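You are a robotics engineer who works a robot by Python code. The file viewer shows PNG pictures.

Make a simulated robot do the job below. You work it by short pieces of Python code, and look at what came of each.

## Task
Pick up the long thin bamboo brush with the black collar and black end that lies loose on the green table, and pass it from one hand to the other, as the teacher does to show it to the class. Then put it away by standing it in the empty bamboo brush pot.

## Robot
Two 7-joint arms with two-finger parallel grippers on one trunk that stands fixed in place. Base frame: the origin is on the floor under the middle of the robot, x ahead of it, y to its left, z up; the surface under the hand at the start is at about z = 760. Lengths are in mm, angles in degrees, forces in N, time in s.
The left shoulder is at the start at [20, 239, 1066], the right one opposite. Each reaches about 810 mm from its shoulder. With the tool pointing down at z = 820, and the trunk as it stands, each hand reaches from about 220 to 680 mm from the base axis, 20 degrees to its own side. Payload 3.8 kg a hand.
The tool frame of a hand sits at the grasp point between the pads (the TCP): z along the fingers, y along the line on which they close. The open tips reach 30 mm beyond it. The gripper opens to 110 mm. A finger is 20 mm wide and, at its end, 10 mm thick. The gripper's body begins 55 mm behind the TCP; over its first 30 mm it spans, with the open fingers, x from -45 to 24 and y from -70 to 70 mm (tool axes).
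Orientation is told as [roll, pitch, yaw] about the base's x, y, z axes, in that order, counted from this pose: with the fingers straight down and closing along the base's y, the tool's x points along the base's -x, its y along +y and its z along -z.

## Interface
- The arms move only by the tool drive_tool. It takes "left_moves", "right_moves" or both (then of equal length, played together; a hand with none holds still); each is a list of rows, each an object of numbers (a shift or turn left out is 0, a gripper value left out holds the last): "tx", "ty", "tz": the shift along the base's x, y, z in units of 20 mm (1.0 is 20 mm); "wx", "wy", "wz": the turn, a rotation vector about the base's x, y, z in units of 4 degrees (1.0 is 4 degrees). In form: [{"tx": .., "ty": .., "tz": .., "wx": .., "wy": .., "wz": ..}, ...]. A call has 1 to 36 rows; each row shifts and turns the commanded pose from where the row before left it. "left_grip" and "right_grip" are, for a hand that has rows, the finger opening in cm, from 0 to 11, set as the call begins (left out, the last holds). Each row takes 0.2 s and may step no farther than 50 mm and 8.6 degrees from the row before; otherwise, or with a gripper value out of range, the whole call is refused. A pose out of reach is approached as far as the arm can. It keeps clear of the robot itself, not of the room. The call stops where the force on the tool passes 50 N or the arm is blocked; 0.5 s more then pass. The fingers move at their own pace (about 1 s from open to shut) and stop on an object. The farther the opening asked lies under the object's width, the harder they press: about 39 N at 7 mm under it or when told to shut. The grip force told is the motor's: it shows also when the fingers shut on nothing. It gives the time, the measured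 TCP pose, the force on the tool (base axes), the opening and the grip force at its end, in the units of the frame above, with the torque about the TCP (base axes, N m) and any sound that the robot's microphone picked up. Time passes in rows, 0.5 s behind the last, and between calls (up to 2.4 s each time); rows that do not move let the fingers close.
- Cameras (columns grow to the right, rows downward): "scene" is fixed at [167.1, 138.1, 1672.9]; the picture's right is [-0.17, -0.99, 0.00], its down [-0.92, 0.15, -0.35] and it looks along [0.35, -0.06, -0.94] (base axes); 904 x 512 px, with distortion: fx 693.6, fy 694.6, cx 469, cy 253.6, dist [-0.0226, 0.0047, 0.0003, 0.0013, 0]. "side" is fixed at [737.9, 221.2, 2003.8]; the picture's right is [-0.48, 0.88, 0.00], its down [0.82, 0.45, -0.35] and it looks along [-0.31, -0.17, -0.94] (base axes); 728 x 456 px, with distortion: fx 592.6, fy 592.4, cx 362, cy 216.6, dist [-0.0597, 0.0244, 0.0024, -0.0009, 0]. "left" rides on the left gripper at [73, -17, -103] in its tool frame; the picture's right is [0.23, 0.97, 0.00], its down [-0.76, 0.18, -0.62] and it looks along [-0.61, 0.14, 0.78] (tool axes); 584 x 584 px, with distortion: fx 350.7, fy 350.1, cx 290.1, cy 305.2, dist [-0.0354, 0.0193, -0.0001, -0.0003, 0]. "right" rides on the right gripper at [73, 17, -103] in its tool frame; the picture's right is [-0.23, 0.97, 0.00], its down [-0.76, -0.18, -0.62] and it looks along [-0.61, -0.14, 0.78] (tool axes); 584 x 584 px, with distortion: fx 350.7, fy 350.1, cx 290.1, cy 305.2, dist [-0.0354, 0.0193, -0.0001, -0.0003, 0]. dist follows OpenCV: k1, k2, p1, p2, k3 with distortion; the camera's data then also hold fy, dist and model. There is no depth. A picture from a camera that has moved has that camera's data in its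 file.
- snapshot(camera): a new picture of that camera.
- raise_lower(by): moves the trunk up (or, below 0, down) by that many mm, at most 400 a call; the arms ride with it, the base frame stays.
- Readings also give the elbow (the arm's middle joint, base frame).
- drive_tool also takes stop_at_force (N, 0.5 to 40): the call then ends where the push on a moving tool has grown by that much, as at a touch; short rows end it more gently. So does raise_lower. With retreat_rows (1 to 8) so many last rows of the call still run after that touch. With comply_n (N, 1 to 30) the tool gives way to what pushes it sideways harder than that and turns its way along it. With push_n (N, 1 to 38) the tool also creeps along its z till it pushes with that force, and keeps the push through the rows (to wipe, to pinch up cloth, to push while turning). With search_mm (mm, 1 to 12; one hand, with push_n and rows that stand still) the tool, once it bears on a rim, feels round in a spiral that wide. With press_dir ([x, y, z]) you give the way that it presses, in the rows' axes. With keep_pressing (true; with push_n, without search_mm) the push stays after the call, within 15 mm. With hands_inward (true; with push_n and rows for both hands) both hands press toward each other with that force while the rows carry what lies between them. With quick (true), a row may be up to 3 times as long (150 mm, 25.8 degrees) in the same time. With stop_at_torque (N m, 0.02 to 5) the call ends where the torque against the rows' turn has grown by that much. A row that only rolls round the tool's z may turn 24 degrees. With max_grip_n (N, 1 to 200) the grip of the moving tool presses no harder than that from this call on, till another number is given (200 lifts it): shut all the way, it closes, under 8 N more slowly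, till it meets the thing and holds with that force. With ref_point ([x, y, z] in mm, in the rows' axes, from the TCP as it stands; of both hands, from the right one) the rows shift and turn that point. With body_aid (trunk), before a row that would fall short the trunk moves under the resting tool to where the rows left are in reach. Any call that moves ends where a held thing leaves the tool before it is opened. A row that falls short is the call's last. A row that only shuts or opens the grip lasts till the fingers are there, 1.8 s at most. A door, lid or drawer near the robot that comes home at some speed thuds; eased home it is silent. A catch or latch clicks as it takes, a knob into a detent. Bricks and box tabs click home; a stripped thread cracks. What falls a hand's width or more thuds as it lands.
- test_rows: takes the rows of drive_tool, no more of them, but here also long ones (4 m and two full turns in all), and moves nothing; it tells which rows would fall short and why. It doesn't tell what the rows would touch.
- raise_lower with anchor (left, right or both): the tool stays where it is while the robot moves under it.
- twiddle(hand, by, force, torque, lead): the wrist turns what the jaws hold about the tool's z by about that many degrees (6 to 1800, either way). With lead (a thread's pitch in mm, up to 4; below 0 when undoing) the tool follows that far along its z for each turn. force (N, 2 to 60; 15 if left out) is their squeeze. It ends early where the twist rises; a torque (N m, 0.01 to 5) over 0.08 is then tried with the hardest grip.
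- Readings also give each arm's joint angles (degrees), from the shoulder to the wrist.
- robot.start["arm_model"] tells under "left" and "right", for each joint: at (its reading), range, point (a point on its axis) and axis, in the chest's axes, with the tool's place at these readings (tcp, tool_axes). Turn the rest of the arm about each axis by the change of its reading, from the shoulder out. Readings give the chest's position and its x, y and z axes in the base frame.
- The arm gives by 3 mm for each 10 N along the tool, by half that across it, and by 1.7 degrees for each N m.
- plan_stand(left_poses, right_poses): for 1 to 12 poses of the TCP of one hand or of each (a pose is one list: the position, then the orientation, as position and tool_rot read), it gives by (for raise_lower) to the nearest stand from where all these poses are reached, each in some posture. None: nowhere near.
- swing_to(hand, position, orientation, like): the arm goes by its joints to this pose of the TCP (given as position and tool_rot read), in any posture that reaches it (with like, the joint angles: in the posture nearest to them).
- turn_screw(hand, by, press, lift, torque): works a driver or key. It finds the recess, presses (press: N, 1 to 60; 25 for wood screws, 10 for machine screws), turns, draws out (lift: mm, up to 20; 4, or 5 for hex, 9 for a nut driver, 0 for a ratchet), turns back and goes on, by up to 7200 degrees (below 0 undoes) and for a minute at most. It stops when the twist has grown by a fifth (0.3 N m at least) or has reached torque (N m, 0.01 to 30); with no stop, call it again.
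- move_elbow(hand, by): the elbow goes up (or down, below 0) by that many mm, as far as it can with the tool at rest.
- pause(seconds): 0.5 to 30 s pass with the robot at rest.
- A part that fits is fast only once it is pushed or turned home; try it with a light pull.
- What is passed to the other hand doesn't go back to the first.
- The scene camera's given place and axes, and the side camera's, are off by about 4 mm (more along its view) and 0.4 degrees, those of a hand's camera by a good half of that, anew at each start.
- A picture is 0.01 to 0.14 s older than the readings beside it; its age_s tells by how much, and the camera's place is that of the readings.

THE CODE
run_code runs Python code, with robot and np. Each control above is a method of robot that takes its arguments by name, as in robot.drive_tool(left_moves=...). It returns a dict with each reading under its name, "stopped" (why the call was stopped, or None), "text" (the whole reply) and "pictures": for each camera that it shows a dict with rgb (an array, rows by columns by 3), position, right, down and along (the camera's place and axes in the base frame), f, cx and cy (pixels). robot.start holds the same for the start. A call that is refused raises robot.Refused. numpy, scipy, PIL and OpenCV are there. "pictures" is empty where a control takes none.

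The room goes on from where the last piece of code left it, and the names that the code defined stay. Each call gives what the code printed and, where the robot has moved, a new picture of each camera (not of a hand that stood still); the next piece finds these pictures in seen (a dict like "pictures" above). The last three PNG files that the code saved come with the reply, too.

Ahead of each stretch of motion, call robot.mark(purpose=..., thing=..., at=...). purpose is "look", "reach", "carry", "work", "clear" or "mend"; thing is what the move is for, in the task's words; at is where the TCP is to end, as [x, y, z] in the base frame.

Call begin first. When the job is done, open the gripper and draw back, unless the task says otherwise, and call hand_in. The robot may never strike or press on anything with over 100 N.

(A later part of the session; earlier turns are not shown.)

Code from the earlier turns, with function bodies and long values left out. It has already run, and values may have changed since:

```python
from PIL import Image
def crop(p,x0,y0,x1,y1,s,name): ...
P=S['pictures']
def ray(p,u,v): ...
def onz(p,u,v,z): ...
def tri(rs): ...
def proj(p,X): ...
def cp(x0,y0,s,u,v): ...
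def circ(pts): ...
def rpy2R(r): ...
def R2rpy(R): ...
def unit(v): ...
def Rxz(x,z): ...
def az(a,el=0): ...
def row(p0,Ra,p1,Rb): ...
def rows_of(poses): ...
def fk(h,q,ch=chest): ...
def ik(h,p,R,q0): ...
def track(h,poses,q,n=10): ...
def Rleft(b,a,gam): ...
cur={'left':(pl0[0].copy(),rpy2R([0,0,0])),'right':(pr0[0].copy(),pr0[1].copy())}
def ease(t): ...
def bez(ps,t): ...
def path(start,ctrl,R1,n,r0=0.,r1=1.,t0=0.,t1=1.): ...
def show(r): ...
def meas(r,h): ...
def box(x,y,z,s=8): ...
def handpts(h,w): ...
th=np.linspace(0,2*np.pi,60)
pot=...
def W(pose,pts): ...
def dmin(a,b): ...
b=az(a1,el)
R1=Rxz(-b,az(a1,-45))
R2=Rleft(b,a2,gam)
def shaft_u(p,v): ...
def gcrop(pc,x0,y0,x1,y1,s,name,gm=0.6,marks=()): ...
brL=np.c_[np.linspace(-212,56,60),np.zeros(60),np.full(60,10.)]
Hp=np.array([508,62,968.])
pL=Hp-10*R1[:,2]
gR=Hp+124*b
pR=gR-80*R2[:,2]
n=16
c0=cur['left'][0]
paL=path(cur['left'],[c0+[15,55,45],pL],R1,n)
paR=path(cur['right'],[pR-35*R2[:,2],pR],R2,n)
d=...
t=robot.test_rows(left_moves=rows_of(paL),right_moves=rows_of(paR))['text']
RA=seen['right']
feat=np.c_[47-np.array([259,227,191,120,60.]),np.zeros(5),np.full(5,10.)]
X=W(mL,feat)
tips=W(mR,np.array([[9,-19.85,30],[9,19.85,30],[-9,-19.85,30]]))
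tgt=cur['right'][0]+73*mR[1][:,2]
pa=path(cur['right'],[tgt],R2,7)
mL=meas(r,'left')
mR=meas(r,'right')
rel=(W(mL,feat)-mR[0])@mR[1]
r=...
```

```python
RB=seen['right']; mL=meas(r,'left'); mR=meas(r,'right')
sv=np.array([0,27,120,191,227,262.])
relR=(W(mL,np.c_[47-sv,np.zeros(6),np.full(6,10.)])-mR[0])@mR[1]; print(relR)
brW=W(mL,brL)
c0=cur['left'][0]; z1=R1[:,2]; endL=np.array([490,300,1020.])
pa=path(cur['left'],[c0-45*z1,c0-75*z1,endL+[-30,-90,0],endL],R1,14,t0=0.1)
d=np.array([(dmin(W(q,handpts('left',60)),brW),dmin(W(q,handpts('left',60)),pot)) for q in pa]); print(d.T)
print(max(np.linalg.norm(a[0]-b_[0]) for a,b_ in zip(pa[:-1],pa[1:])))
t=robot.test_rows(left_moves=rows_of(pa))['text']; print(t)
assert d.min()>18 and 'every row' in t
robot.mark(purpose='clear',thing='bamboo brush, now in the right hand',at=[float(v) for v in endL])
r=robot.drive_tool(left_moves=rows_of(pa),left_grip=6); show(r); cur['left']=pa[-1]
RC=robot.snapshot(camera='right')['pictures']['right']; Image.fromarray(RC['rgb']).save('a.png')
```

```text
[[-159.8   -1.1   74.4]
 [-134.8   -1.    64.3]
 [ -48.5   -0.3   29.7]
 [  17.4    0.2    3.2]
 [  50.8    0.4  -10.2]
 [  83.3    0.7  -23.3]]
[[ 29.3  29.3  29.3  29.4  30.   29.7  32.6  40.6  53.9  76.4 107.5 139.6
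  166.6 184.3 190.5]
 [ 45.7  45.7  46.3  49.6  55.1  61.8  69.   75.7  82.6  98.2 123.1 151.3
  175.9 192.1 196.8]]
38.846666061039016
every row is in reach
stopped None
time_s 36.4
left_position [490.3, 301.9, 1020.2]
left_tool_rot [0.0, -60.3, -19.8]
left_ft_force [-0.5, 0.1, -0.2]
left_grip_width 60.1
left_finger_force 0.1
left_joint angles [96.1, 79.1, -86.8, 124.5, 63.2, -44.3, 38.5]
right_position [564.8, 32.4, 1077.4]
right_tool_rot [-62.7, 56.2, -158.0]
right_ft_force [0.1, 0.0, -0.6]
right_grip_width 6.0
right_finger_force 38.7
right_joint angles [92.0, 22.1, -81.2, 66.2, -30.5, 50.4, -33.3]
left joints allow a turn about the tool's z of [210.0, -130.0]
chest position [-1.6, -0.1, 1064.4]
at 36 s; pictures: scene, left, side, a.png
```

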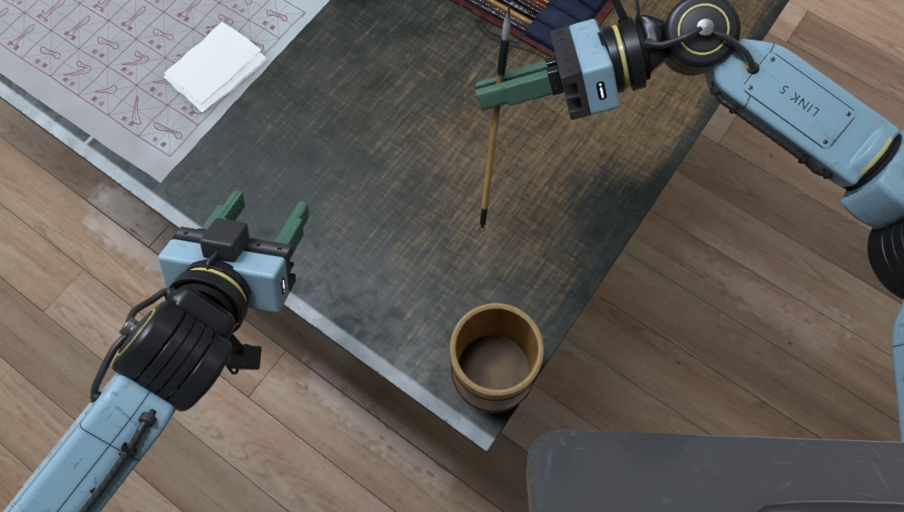

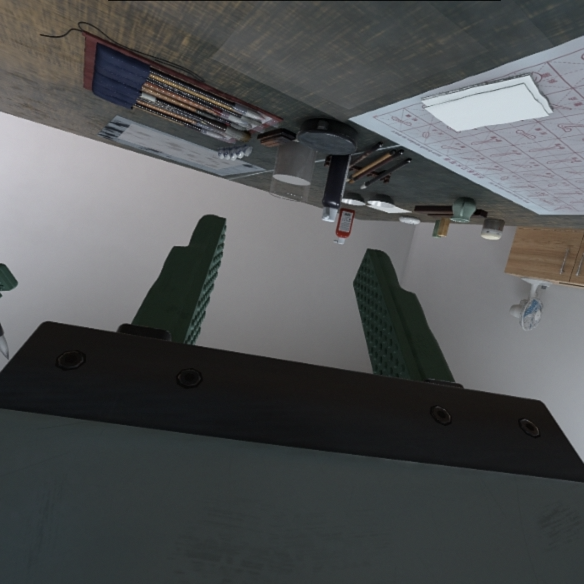

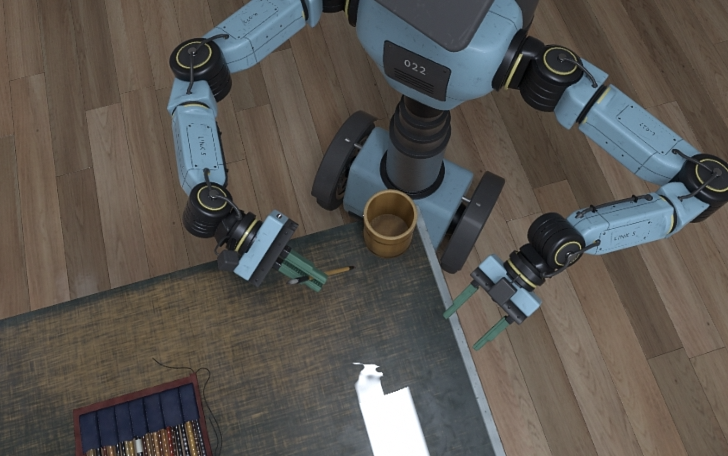

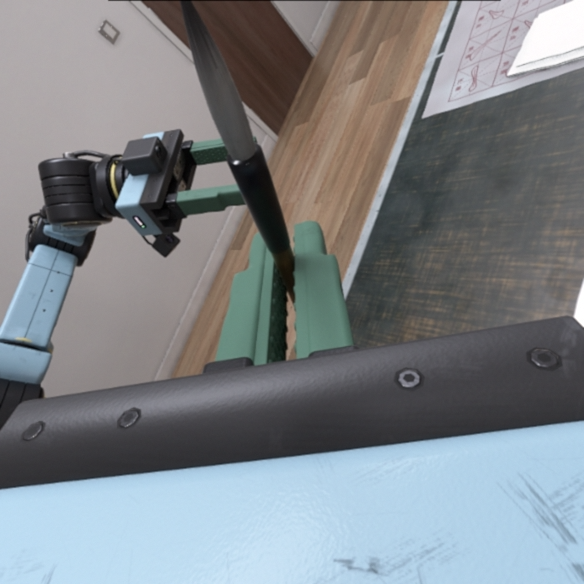

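```python
mR=meas(r,'right'); relR[:,1]=0; X=W(mR,relR); print(X)
SC8=seen['scene']; SD8=seen['side']
print(proj(SC8,X)); print(proj(SD8,X))
gcrop(SC8,450,0,550,240,5,'a.png',1,proj(SC8,X)); gcrop(SD8,280,250,365,300,12,'b.png',1,proj(SD8,X))
```

```text
[[ 483.9   71.   925.6]
 [ 496.6   66.5  949. ]
 [ 540.4   51.  1029.5]
 [ 573.8   39.1 1091. ]
 [ 590.8   33.1 1122.2]
 [ 607.3   27.3 1152.5]]
[[480.8 220.7]
 [483.1 201.9]
 [491.8 130.7]
 [499.5  68.3]
 [503.8  33.5]
 [508.3  -2.7]]
[[356.4 269.2]
 [350.8 270.6]
 [329.4 275.9]
 [310.4 280.5]
 [299.8 283.2]
 [288.6 285.9]]
at 36 s; pictures: a.png, b.png
```

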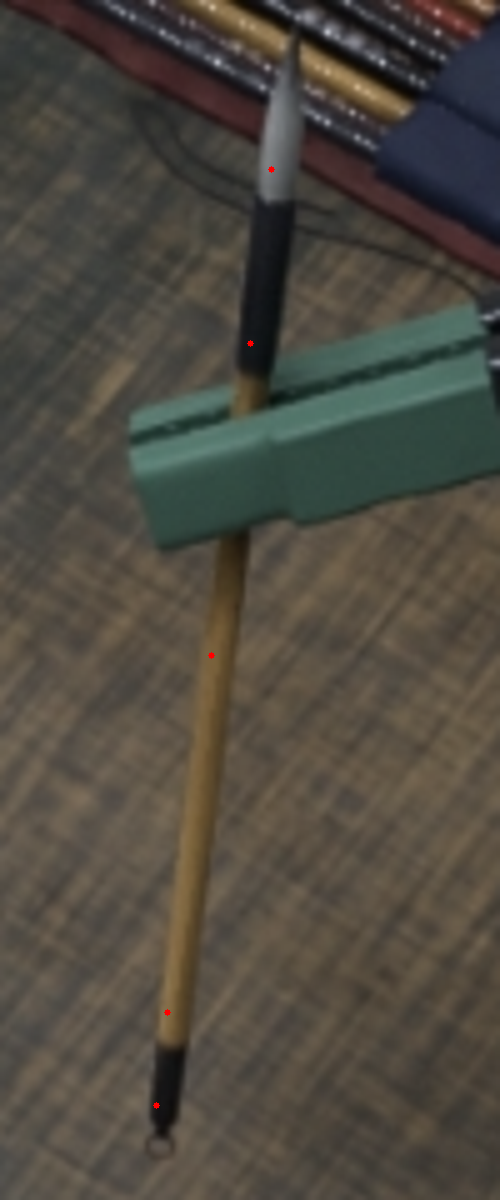

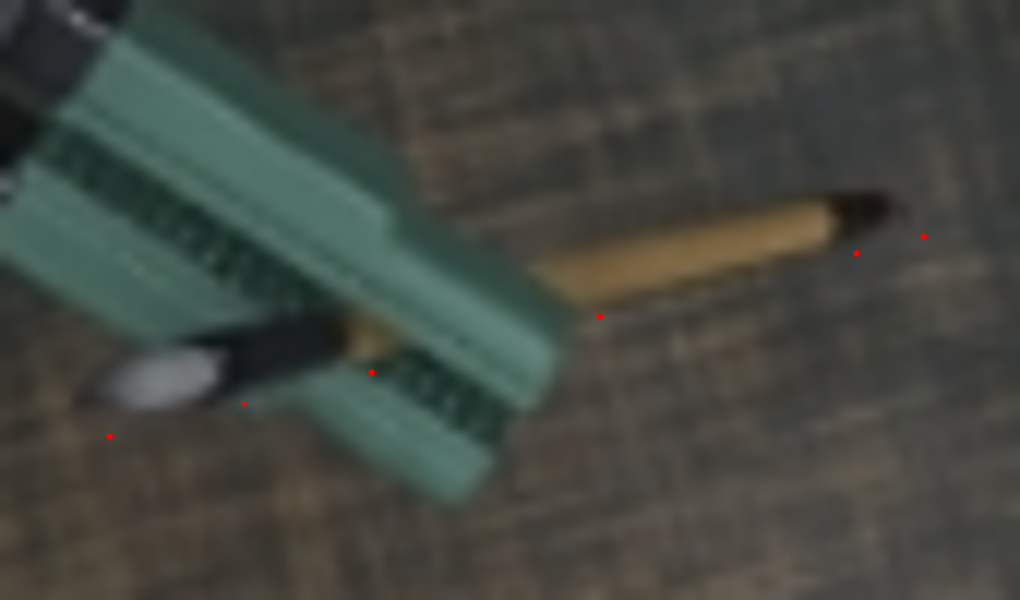

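```python
oS=np.array([0.6,5.6]); oD=np.array([-2.4,-2.7])
cs=np.array(cp(430,285,7,468,450))-oS; cd=np.array(cp(280,175,5,552,198))-oD
print('rim',tri([ray(P['scene'],*cs),ray(P['side'],*cd)]))
for z in (880,890,900):
    print(z,circ([onz(P['scene'],*(np.array(cp(430,285,7,*q))-oS),z) for q in [(468,167),(181,445),(757,450),(468,736)]])[0],
      circ([onz(P['side'],*(np.array(cp(280,175,5,*q))-oD),z) for q in [(552,72),(419,200),(686,200),(552,325)]])[0])
for z in (765,775):
    print('floor',z,circ([onz(P['scene'],*(np.array(cp(430,285,7,*q))-oS),z) for q in [(205,535),(260,425),(350,368),(450,352),(550,376),(640,450),(693,590)]])[0],
      circ([onz(P['side'],*(np.array(cp(280,175,5,*q))-oD),z) for q in [(452,243),(490,205),(542,193),(600,213),(640,265)]])[0])
eT=relR[0].copy(); bT=unit(relR[-1]-relR[0]); gam=np.degrees(np.arctan2(-bT[2],bT[0])); print(eT,gam)
pc=np.array([345.5,75.8]); 
for af in (70,60,50):
    lean=21; bl=az(af,90-lean); Rf=Rleft(bl,af,gam); h=az(af)
    A=(np.r_[pc,905]-Rf@eT,Rf); B=(np.r_[pc,768]-6*h-Rf@eT,Rf); C=(B[0]-120*Rf[:,2],Rf)
    track('right',[cur['right'],A,B,C],np.array(r['right_joint angles']))
    print(af,dmin(W(B,handpts('right',40)),pot),robot.test_rows(right_moves=rows_of([cur['right'],A,B,C]))['text'])
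```

```text
rim (array([345.5,  77. , 888.1]), [0.1, 0.1])
880 [348.   75.9  48.1] [341.9  75.9  54.3]
890 [345.7  76.7  47.5] [345.4  77.2  53.9]
900 [343.5  77.5  46.9] [349.   78.5  53.4]
floor 765 [347.2  76.7  46.8] [342.3  76.9  45. ]
floor 775 [345.2  77.3  46.3] [345.5  78.   44.6]
[-159.8    0.    74.4] 21.887698823623705
right [ 364.1  126.8 1072.7] [ 142.4    9.6 -118.6  110.8  -55.6   17.3   16.9] err 0.0 elbow [ 228.2 -267.  1313.7]
right [362.  121.2 935.7] [ 118.8   10.3 -117.8  117.5 -123.7   23.2   67.2] err 0.1 elbow [ 309.2 -271.2 1209.9]
right [ 331.9   38.5 1017.4] [ 144.    21.6 -127.5  130.9  -96.3   10.4   49.6] err 0.0 elbow [ 216.2 -336.1 1305.8]
70 25.85117727558337 every row is in reach
right [ 372.6  122.8 1072.7] [ 153.7    2.1 -127.6  112.2  -49.2    9.3   25.4] err 0.0 elbow [ 180.1 -227.8 1348.3]
right [369.6 117.6 935.7] [ 152.9  -21.6 -145.2  119.1  -39.4  -23.6   23.6] err 0.0 elbow [ 175.8 -104.8 1317.2]
right [ 325.7   41.5 1017.4] [ 165.3    0.6 -142.1  134.4  -48.5  -13.3   24.7] err 0.0 elbow [ 125.1 -224.3 1372.9]
60 26.14690511378765 every row is in reach
right [ 380.4  117.4 1072.7] [ 162.5   -5.5 -133.5  113.   -39.8    5.    30.5] err 0.0 elbow [ 136.1 -186.7 1364.7]
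right [376.5 112.8 935.7] [ 154.6  -23.  -143.   119.9  -17.5  -21.6   12.3] err 0.0 elbow [ 166.3  -96.7 1318.4]
right [ 320.    45.4 1017.4] [ 170.    -4.2 -138.8  136.3  -17.1  -13.7    8.1] err 0.0 elbow [  98.1 -196.2 1378.2]
50 26.686799266726265 every row is in reach
at 36 s; pictures: scene, side
```

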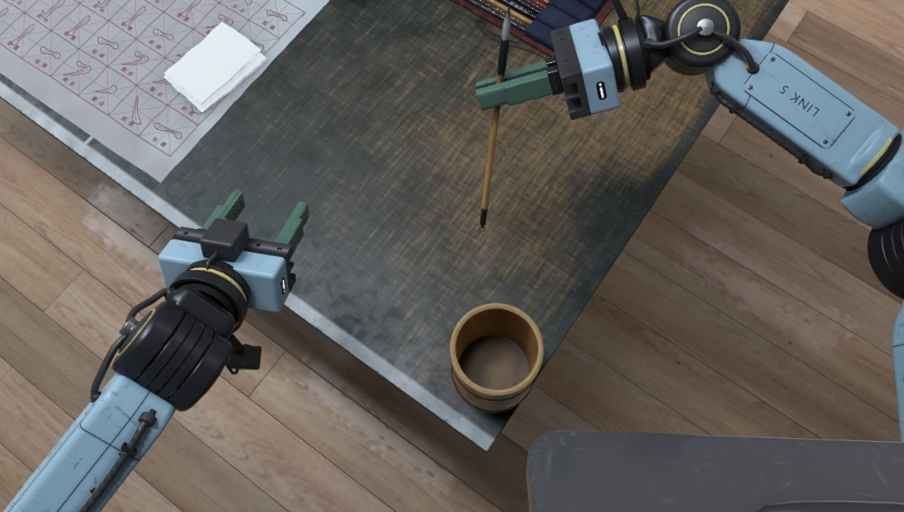

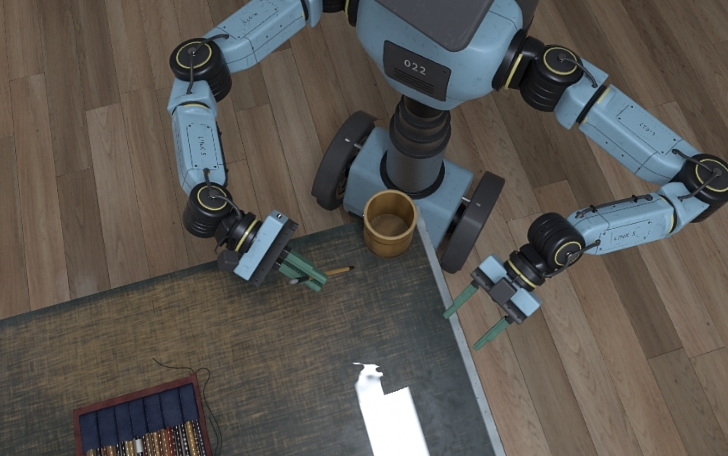

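```python
pc=np.array([345.7,76.8]); af=85; lean=21; bl=az(af,90-lean); Rf=Rleft(bl,af,gam); h=az(af)
pot=np.vstack([np.c_[pc[0]+rr*np.cos(th),pc[1]+rr*np.sin(th),np.full(60,z)] for z in np.linspace(760,890,27) for rr in(47.3,54.5)])
brR=eT+np.outer(np.linspace(-10,262,100),bT)
e0=W(cur['right'],eT); e1=np.r_[pc,794]-5*h
pe=path((e0,cur['right'][1]),[np.r_[pc+[25,8],950],np.r_[pc+[-5,10],950],e1],Rf,22,r1=0.75)
pa=[(p-R@eT,R) for p,R in pe]
AL=W(cur['left'],handpts('left',60))
d=np.array([(dmin(W(q,brR),pot),dmin(W(q,handpts('right',6)),pot),dmin(W(q,np.vstack([brR,handpts('right',6)])),AL)) for q in pa]); print(d.T)
t=robot.test_rows(right_moves=rows_of(pa+[(pa[-1][0]-[0,0,30],Rf)]))['text']; print(t)
assert d[:,0].min()>13 and d[:,1:].min()>35 and 'every row' in t
robot.mark(purpose='carry',thing='bamboo brush into the bamboo brush pot',at=[float(v) for v in pa[-1][0]-[0,0,22]])
r=robot.drive_tool(right_moves=rows_of(pa)); show(r); cur['right']=pa[-1]; print(W(meas(r,'right'),relR))
```

```text
[[ 84.6  82.8  77.8  70.5  61.7  52.8  45.1  39.9  37.8  36.7  36.3  36.6
   37.   38.3  40.1  37.9  33.6  29.   24.5  20.5  17.3  15.2  14.4]
 [221.5 220.7 218.7 216.  213.2 210.9 209.5 205.4 201.4 196.8 191.1 183.8
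  174.4 162.7 148.6 132.8 115.9  98.9  82.5  67.7  55.8  48.   45.2]
 [189.  188.2 186.3 183.4 175.7 161.3 146.9 134.  123.8 116.5 109.9 104.8
  102.9 102.  100.8  96.8  96.8  98.5 100.1 101.4 102.4 103.  103.2]]
every row is in reach
stopped None
time_s 41.3
left_position [490.4, 301.4, 1020.6]
left_tool_rot [0.0, -60.3, -19.8]
left_ft_force [-0.9, 0.6, -0.2]
left_grip_width 60.1
left_finger_force 0.1
left_joint angles [96.2, 79.0, -86.8, 124.5, 63.1, -44.4, 38.7]
right_position [348.2, 125.8, 961.3]
right_tool_rot [0.0, 47.0, -94.8]
right_ft_force [-0.6, -0.1, -0.5]
right_grip_width 6.0
right_finger_force 38.9
right_joint angles [125.0, 10.0, -120.6, 113.3, -65.2, 11.3, 2.7]
right joints allow a turn about the tool's z of [290.0, -180.0]
chest position [-1.5, -0.1, 1064.4]
[[ 343.6   71.4  793.7]
 [ 344.4   81.1  818.9]
 [ 347.2  114.5  905.6]
 [ 349.4  140.   971.8]
 [ 350.5  152.9 1005.4]
 [ 351.5  165.4 1038.1]]
at 41 s; pictures: scene, right, side
```

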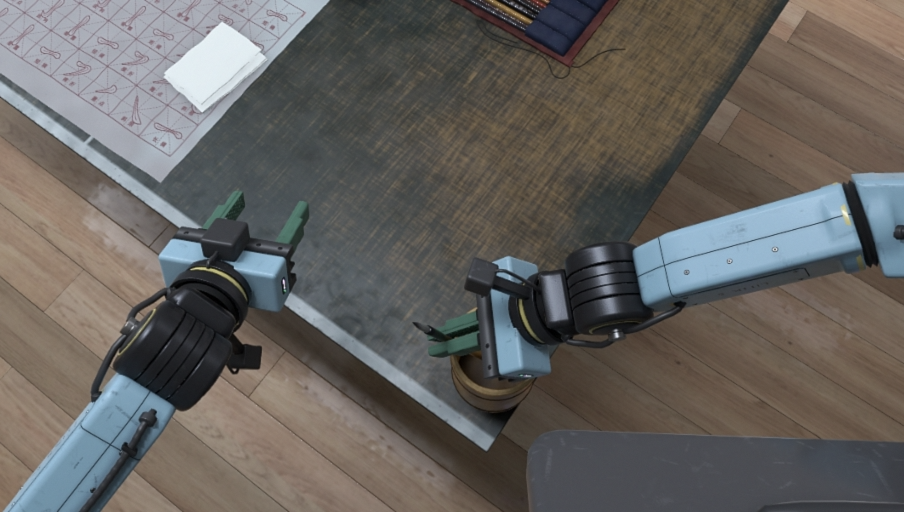

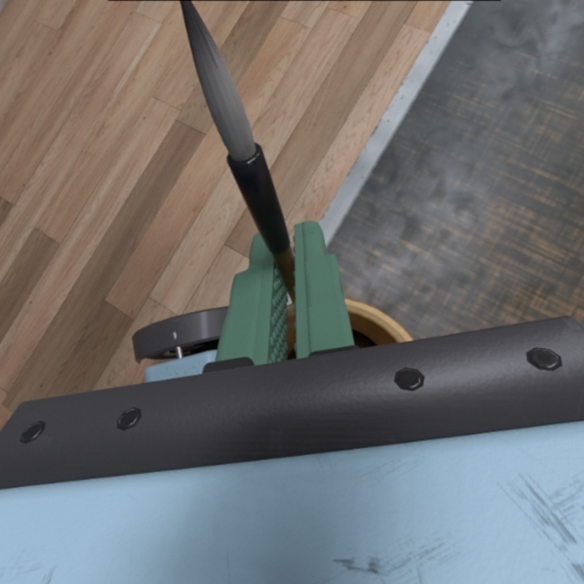

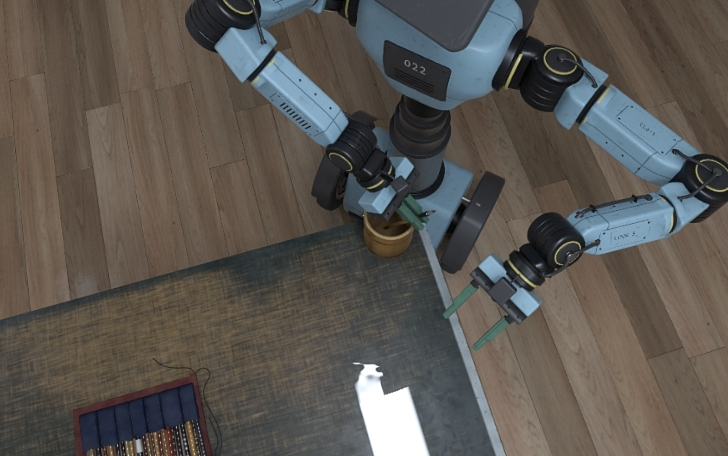

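```python
RD=seen['right']
rim=np.vstack([np.c_[pc[0]+rr*np.cos(th),pc[1]+rr*np.sin(th),np.full(60,889)] for rr in(47.3,54.3)])
gcrop(RD,240,240,440,380,5,'a.png',0.8,proj(RD,rim))
gcrop(seen['side'],350,180,450,265,9,'b.png',0.8,proj(seen['side'],W(meas(r,'right'),relR))+oD)
```

```text
at 41 s; pictures: a.png, b.png
```

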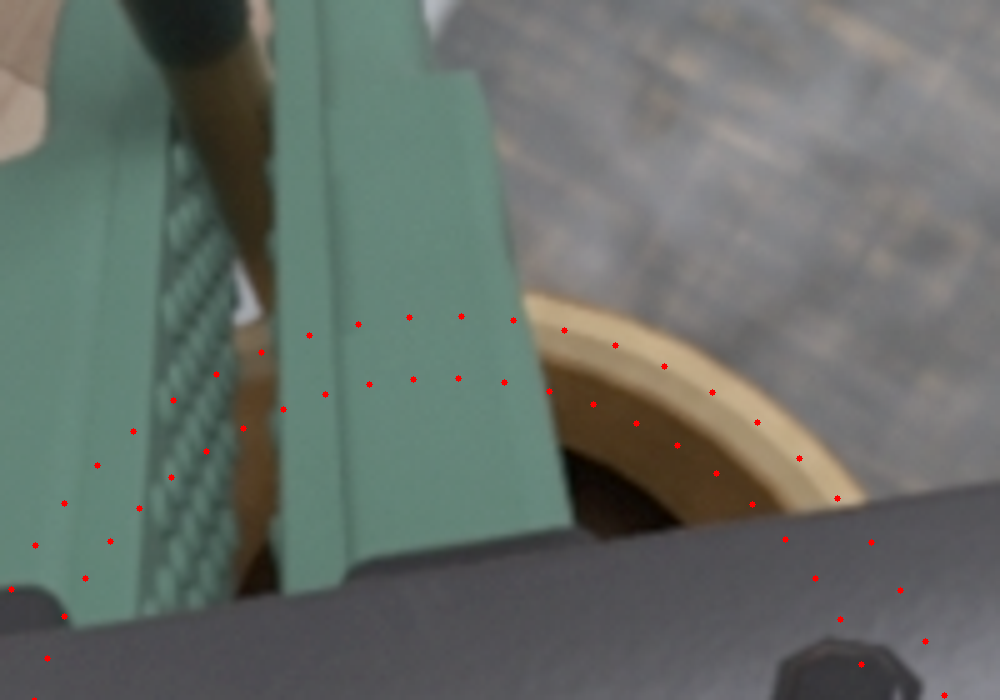

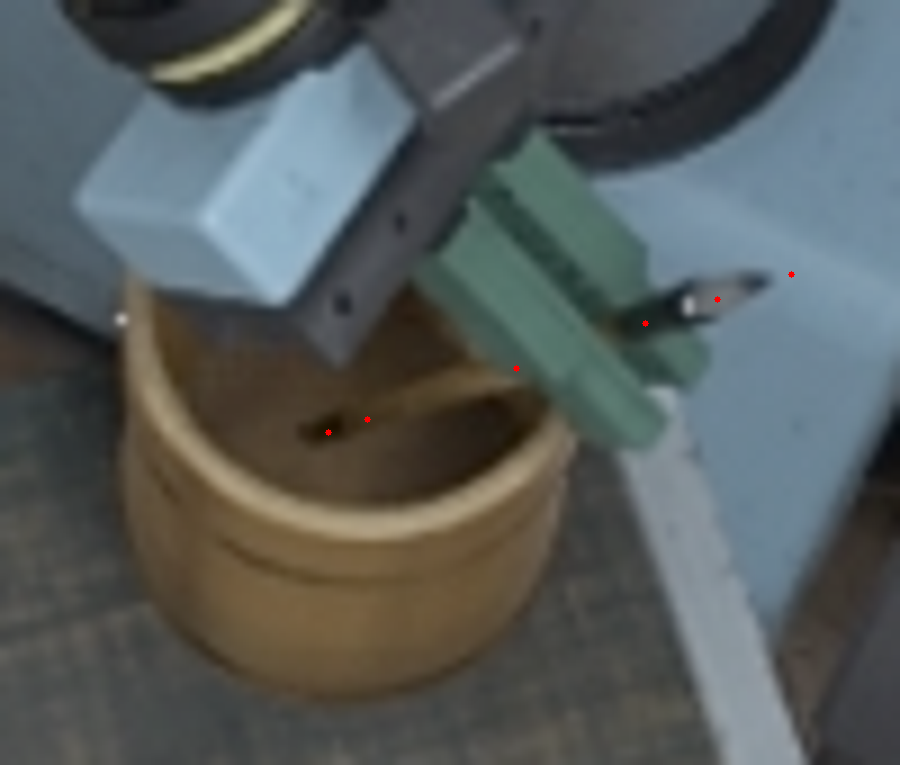

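```python
rows=[dict(tz=-3.5/20,ty=1/20,tx=0.5/20)]*3+[dict(tz=-2/20)]*2+[dict(tz=-1.5/20)]*12
r=robot.drive_tool(right_moves=rows,stop_at_force=2.2); show(r); print(W(meas(r,'right'),relR))
```

```text
stopped stopped in row 6 (right hand): the force on the tool changed by as much as was asked; the commanded pose now lies on the row's line, as far along as the tool got
time_s 43.0
left_position [490.4, 301.4, 1020.6]
left_tool_rot [0.0, -60.3, -19.8]
left_ft_force [-0.4, -0.1, 0.1]
left_grip_width 60.1
left_finger_force 0.1
left_joint angles [96.2, 79.0, -86.8, 124.5, 63.1, -44.4, 38.6]
right_position [351.6, 129.7, 947.4]
right_tool_rot [0.1, 47.0, -94.8]
right_ft_force [0.0, 0.3, -0.3]
right_grip_width 6.0
right_finger_force 38.1
right_joint angles [124.6, 8.2, -122.6, 112.6, -66.1, 8.8, 3.5]
right joints allow a turn about the tool's z of [300.0, -190.0]
chest position [-1.6, -0.1, 1064.4]
[[ 347.2   75.3  779.8]
 [ 348.    85.   805. ]
 [ 350.7  118.4  891.7]
 [ 352.8  143.9  957.9]
 [ 353.9  156.8  991.5]
 [ 354.9  169.3 1024.2]]
at 43 s; pictures: scene, right, side
```

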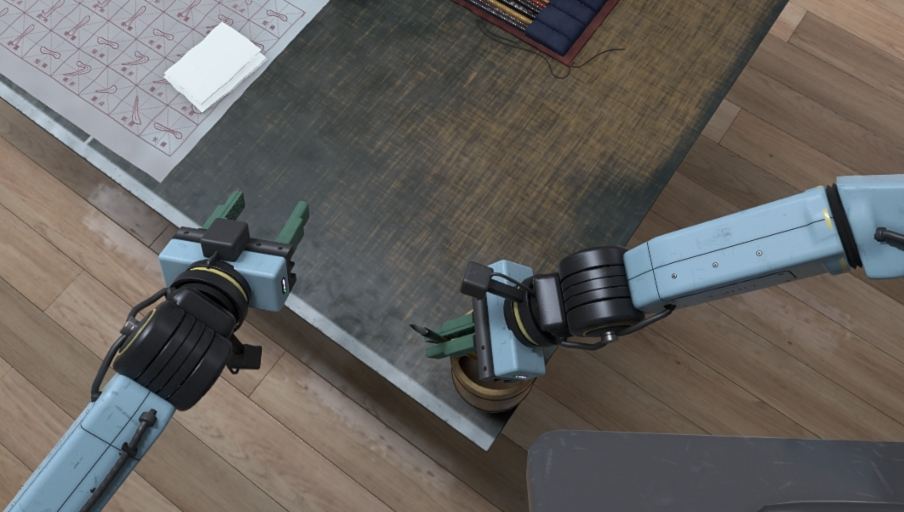

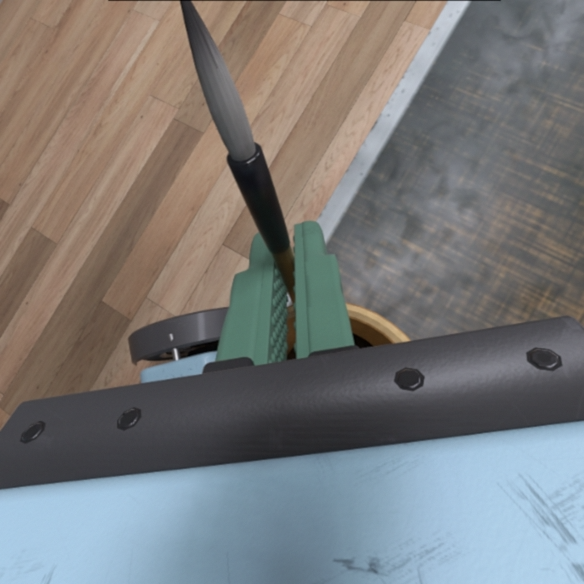

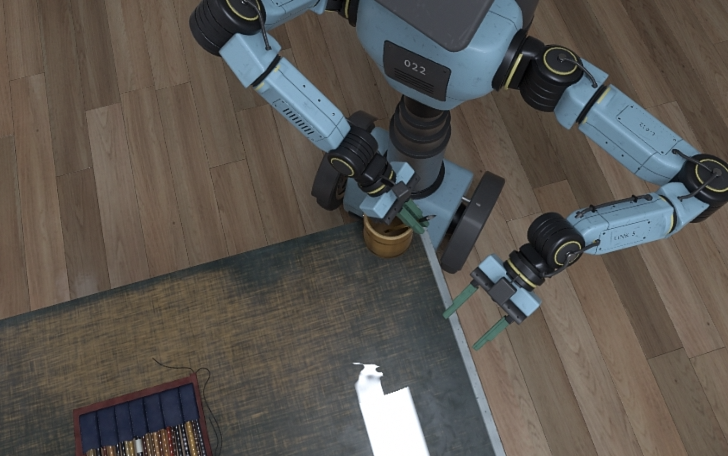

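```python
mR=meas(r,'right'); endR=np.array([400,-70,1040.])
robot.mark(purpose='clear',thing='bamboo brush standing in the pot',at=[float(v) for v in endR])
r=robot.drive_tool(right_moves=[dict()],right_grip=5); show(r)
```

```text
stopped None
time_s 43.8
left_position [490.4, 301.4, 1020.6]
left_tool_rot [0.0, -60.3, -19.8]
left_ft_force [0.0, -0.2, 0.4]
left_grip_width 60.1
left_finger_force 0.0
left_joint angles [96.2, 79.0, -86.8, 124.5, 63.1, -44.4, 38.7]
right_position [351.6, 128.9, 948.3]
right_tool_rot [0.0, 47.0, -94.8]
right_ft_force [0.9, -0.1, -0.4]
right_grip_width 50.6
right_finger_force 0.0
right_joint angles [124.7, 8.3, -122.7, 112.8, -66.2, 8.7, 3.5]
right joints allow a turn about the tool's z of [300.0, -190.0]
chest position [-1.5, -0.1, 1064.4]
at 44 s; pictures: scene, right, side
```

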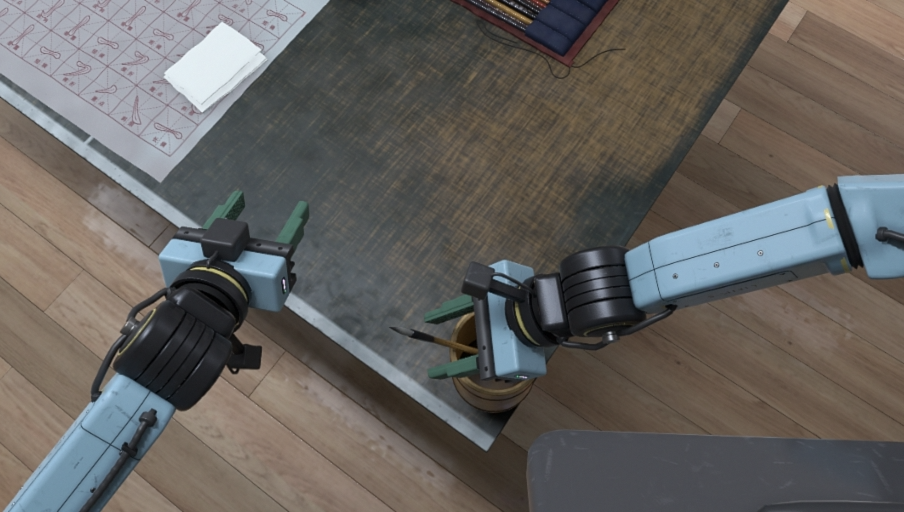

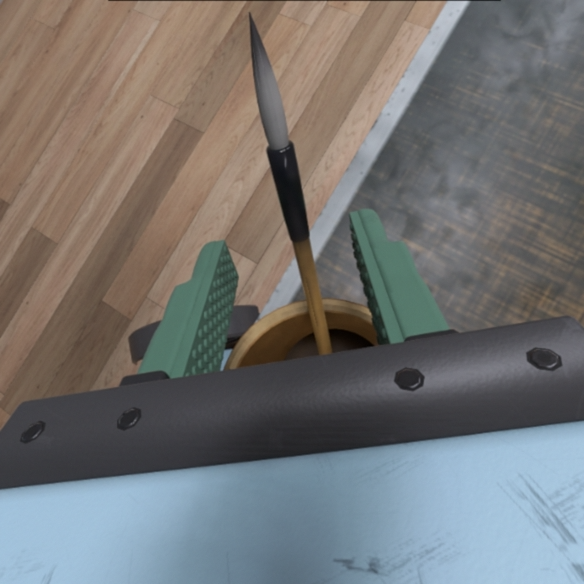

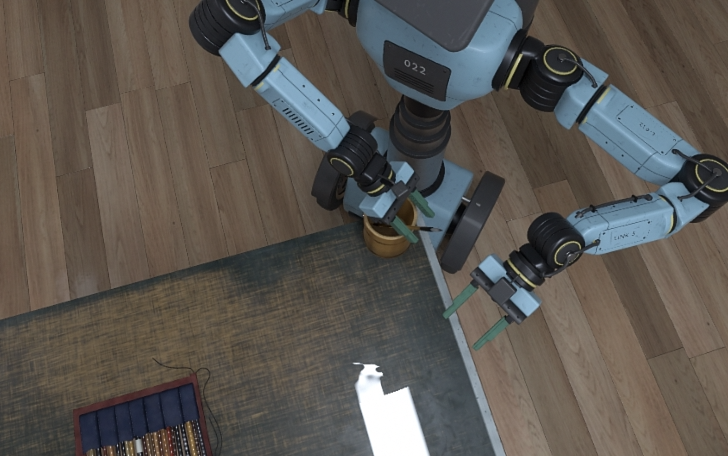

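```python
mR=meas(r,'right'); endR=np.array([410,-20,1035.])
pa=path(mR,[mR[0]-100*mR[1][:,2],endR],mR[1],10)
print(np.array([dmin(W(q,handpts('right',50)),pot) for q in pa]))
t=robot.test_rows(right_moves=rows_of(pa))['text']; print(t); assert 'every row' in t
robot.mark(purpose='clear',thing='bamboo brush standing in the pot',at=[float(v) for v in endR])
r=robot.drive_tool(right_moves=rows_of(pa)); show(r)
```

```text
[ 34.9  36.8  44.3  57.7  72.4  86.4  98.3 106.9 113.3 118.5 120.6]
every row is in reach
stopped None
time_s 46.3
left_position [490.5, 301.4, 1020.6]
left_tool_rot [0.0, -60.3, -19.8]
left_ft_force [0.2, -0.3, 0.7]
left_grip_width 60.1
left_finger_force 0.1
left_joint angles [96.2, 79.0, -86.8, 124.5, 63.1, -44.4, 38.6]
right_position [408.5, -21.2, 1033.6]
right_tool_rot [0.0, 47.0, -94.8]
right_ft_force [0.2, -0.8, -0.5]
right_grip_width 50.6
right_finger_force 0.1
right_joint angles [116.5, 40.2, -104.2, 111.4, -51.2, 41.9, -26.2]
right joints allow a turn about the tool's z of [250.0, -160.0]
chest position [-1.5, -0.1, 1064.4]
at 46 s; pictures: scene, right, side
```

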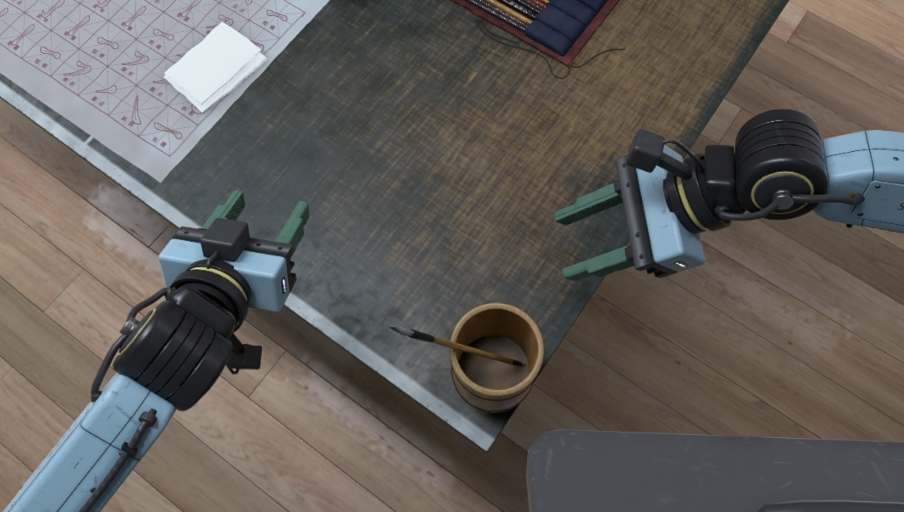

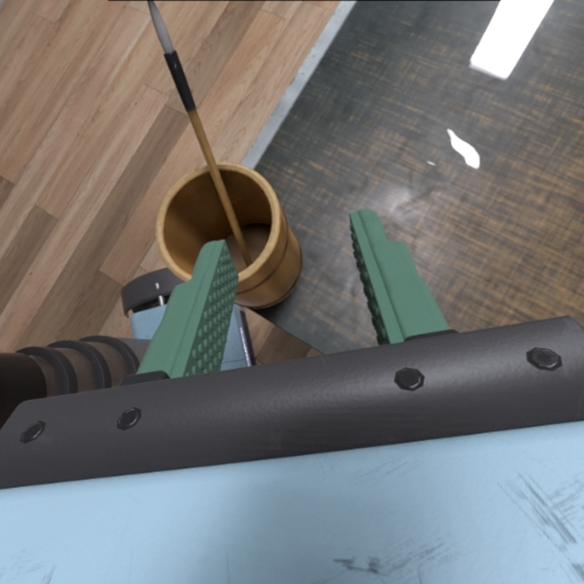

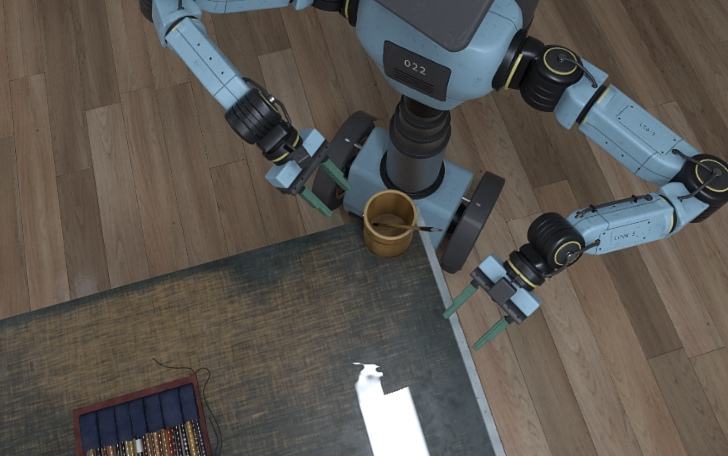

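```python
F=robot.snapshot(camera='scene')['pictures']['scene']
a=np.vstack([q['rgb'][295:420,375:560] for q in (P['scene'],F)]); Image.fromarray(a).resize((925,1250),Image.BICUBIC).save('a.png')
RR=seen['right']
c1=tri([ray(F,*(np.array([411.5,333.5])-oS)),ray(RR,170,54)]); c2=tri([ray(F,*(np.array([433.5,339])-oS)),ray(RR,191,110)])
print(c1,c2)
o,dv=ray(F,*(np.array([525,364.5])-oS)); ts=np.linspace(800,1000,2001); pts=o+np.outer(ts,dv)
ft=pts[np.argmin(abs(np.linalg.norm(pts-c1[0],axis=1)-227))]; print('foot',ft,np.linalg.norm(ft[:2]-pc),'lean',np.degrees(np.arccos(unit(c1[0]-ft)[2])))
print(np.abs(F['rgb'][315:375,385:530].astype(float)-seen['scene']['rgb'][315:375,385:530]).mean(2).max())
```

```text
(array([359.8, 168.7, 969.1]), [2.2, 2.2]) (array([357.4, 147.4, 941.5]), [2.5, 2.5])
foot [342.4  36.1 785.7] 40.84769605057809 lean 36.103965550816774
3.6666666666666665
at 46 s; pictures: a.png
```

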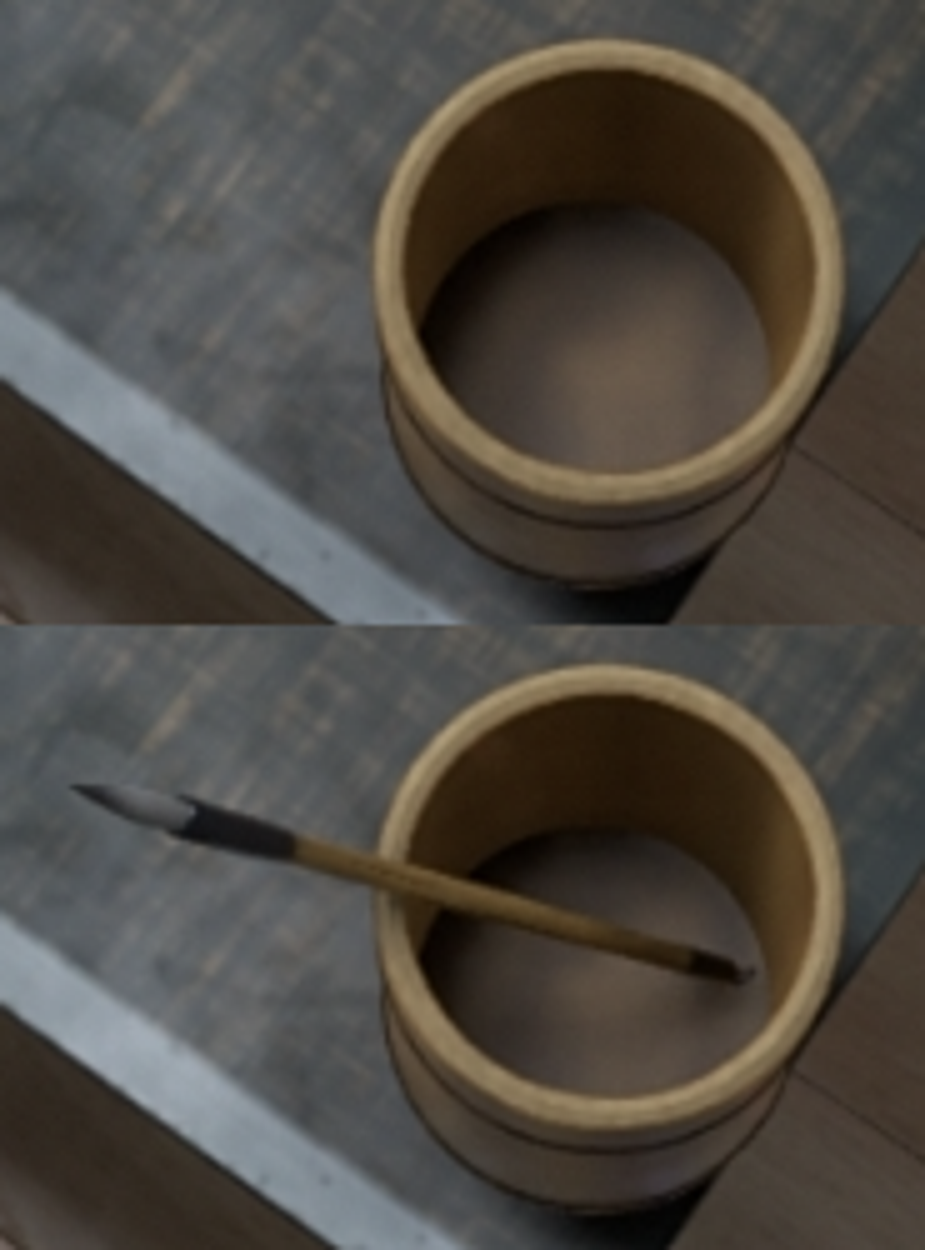

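Request:
hand_in()

```text
Handed in.
```

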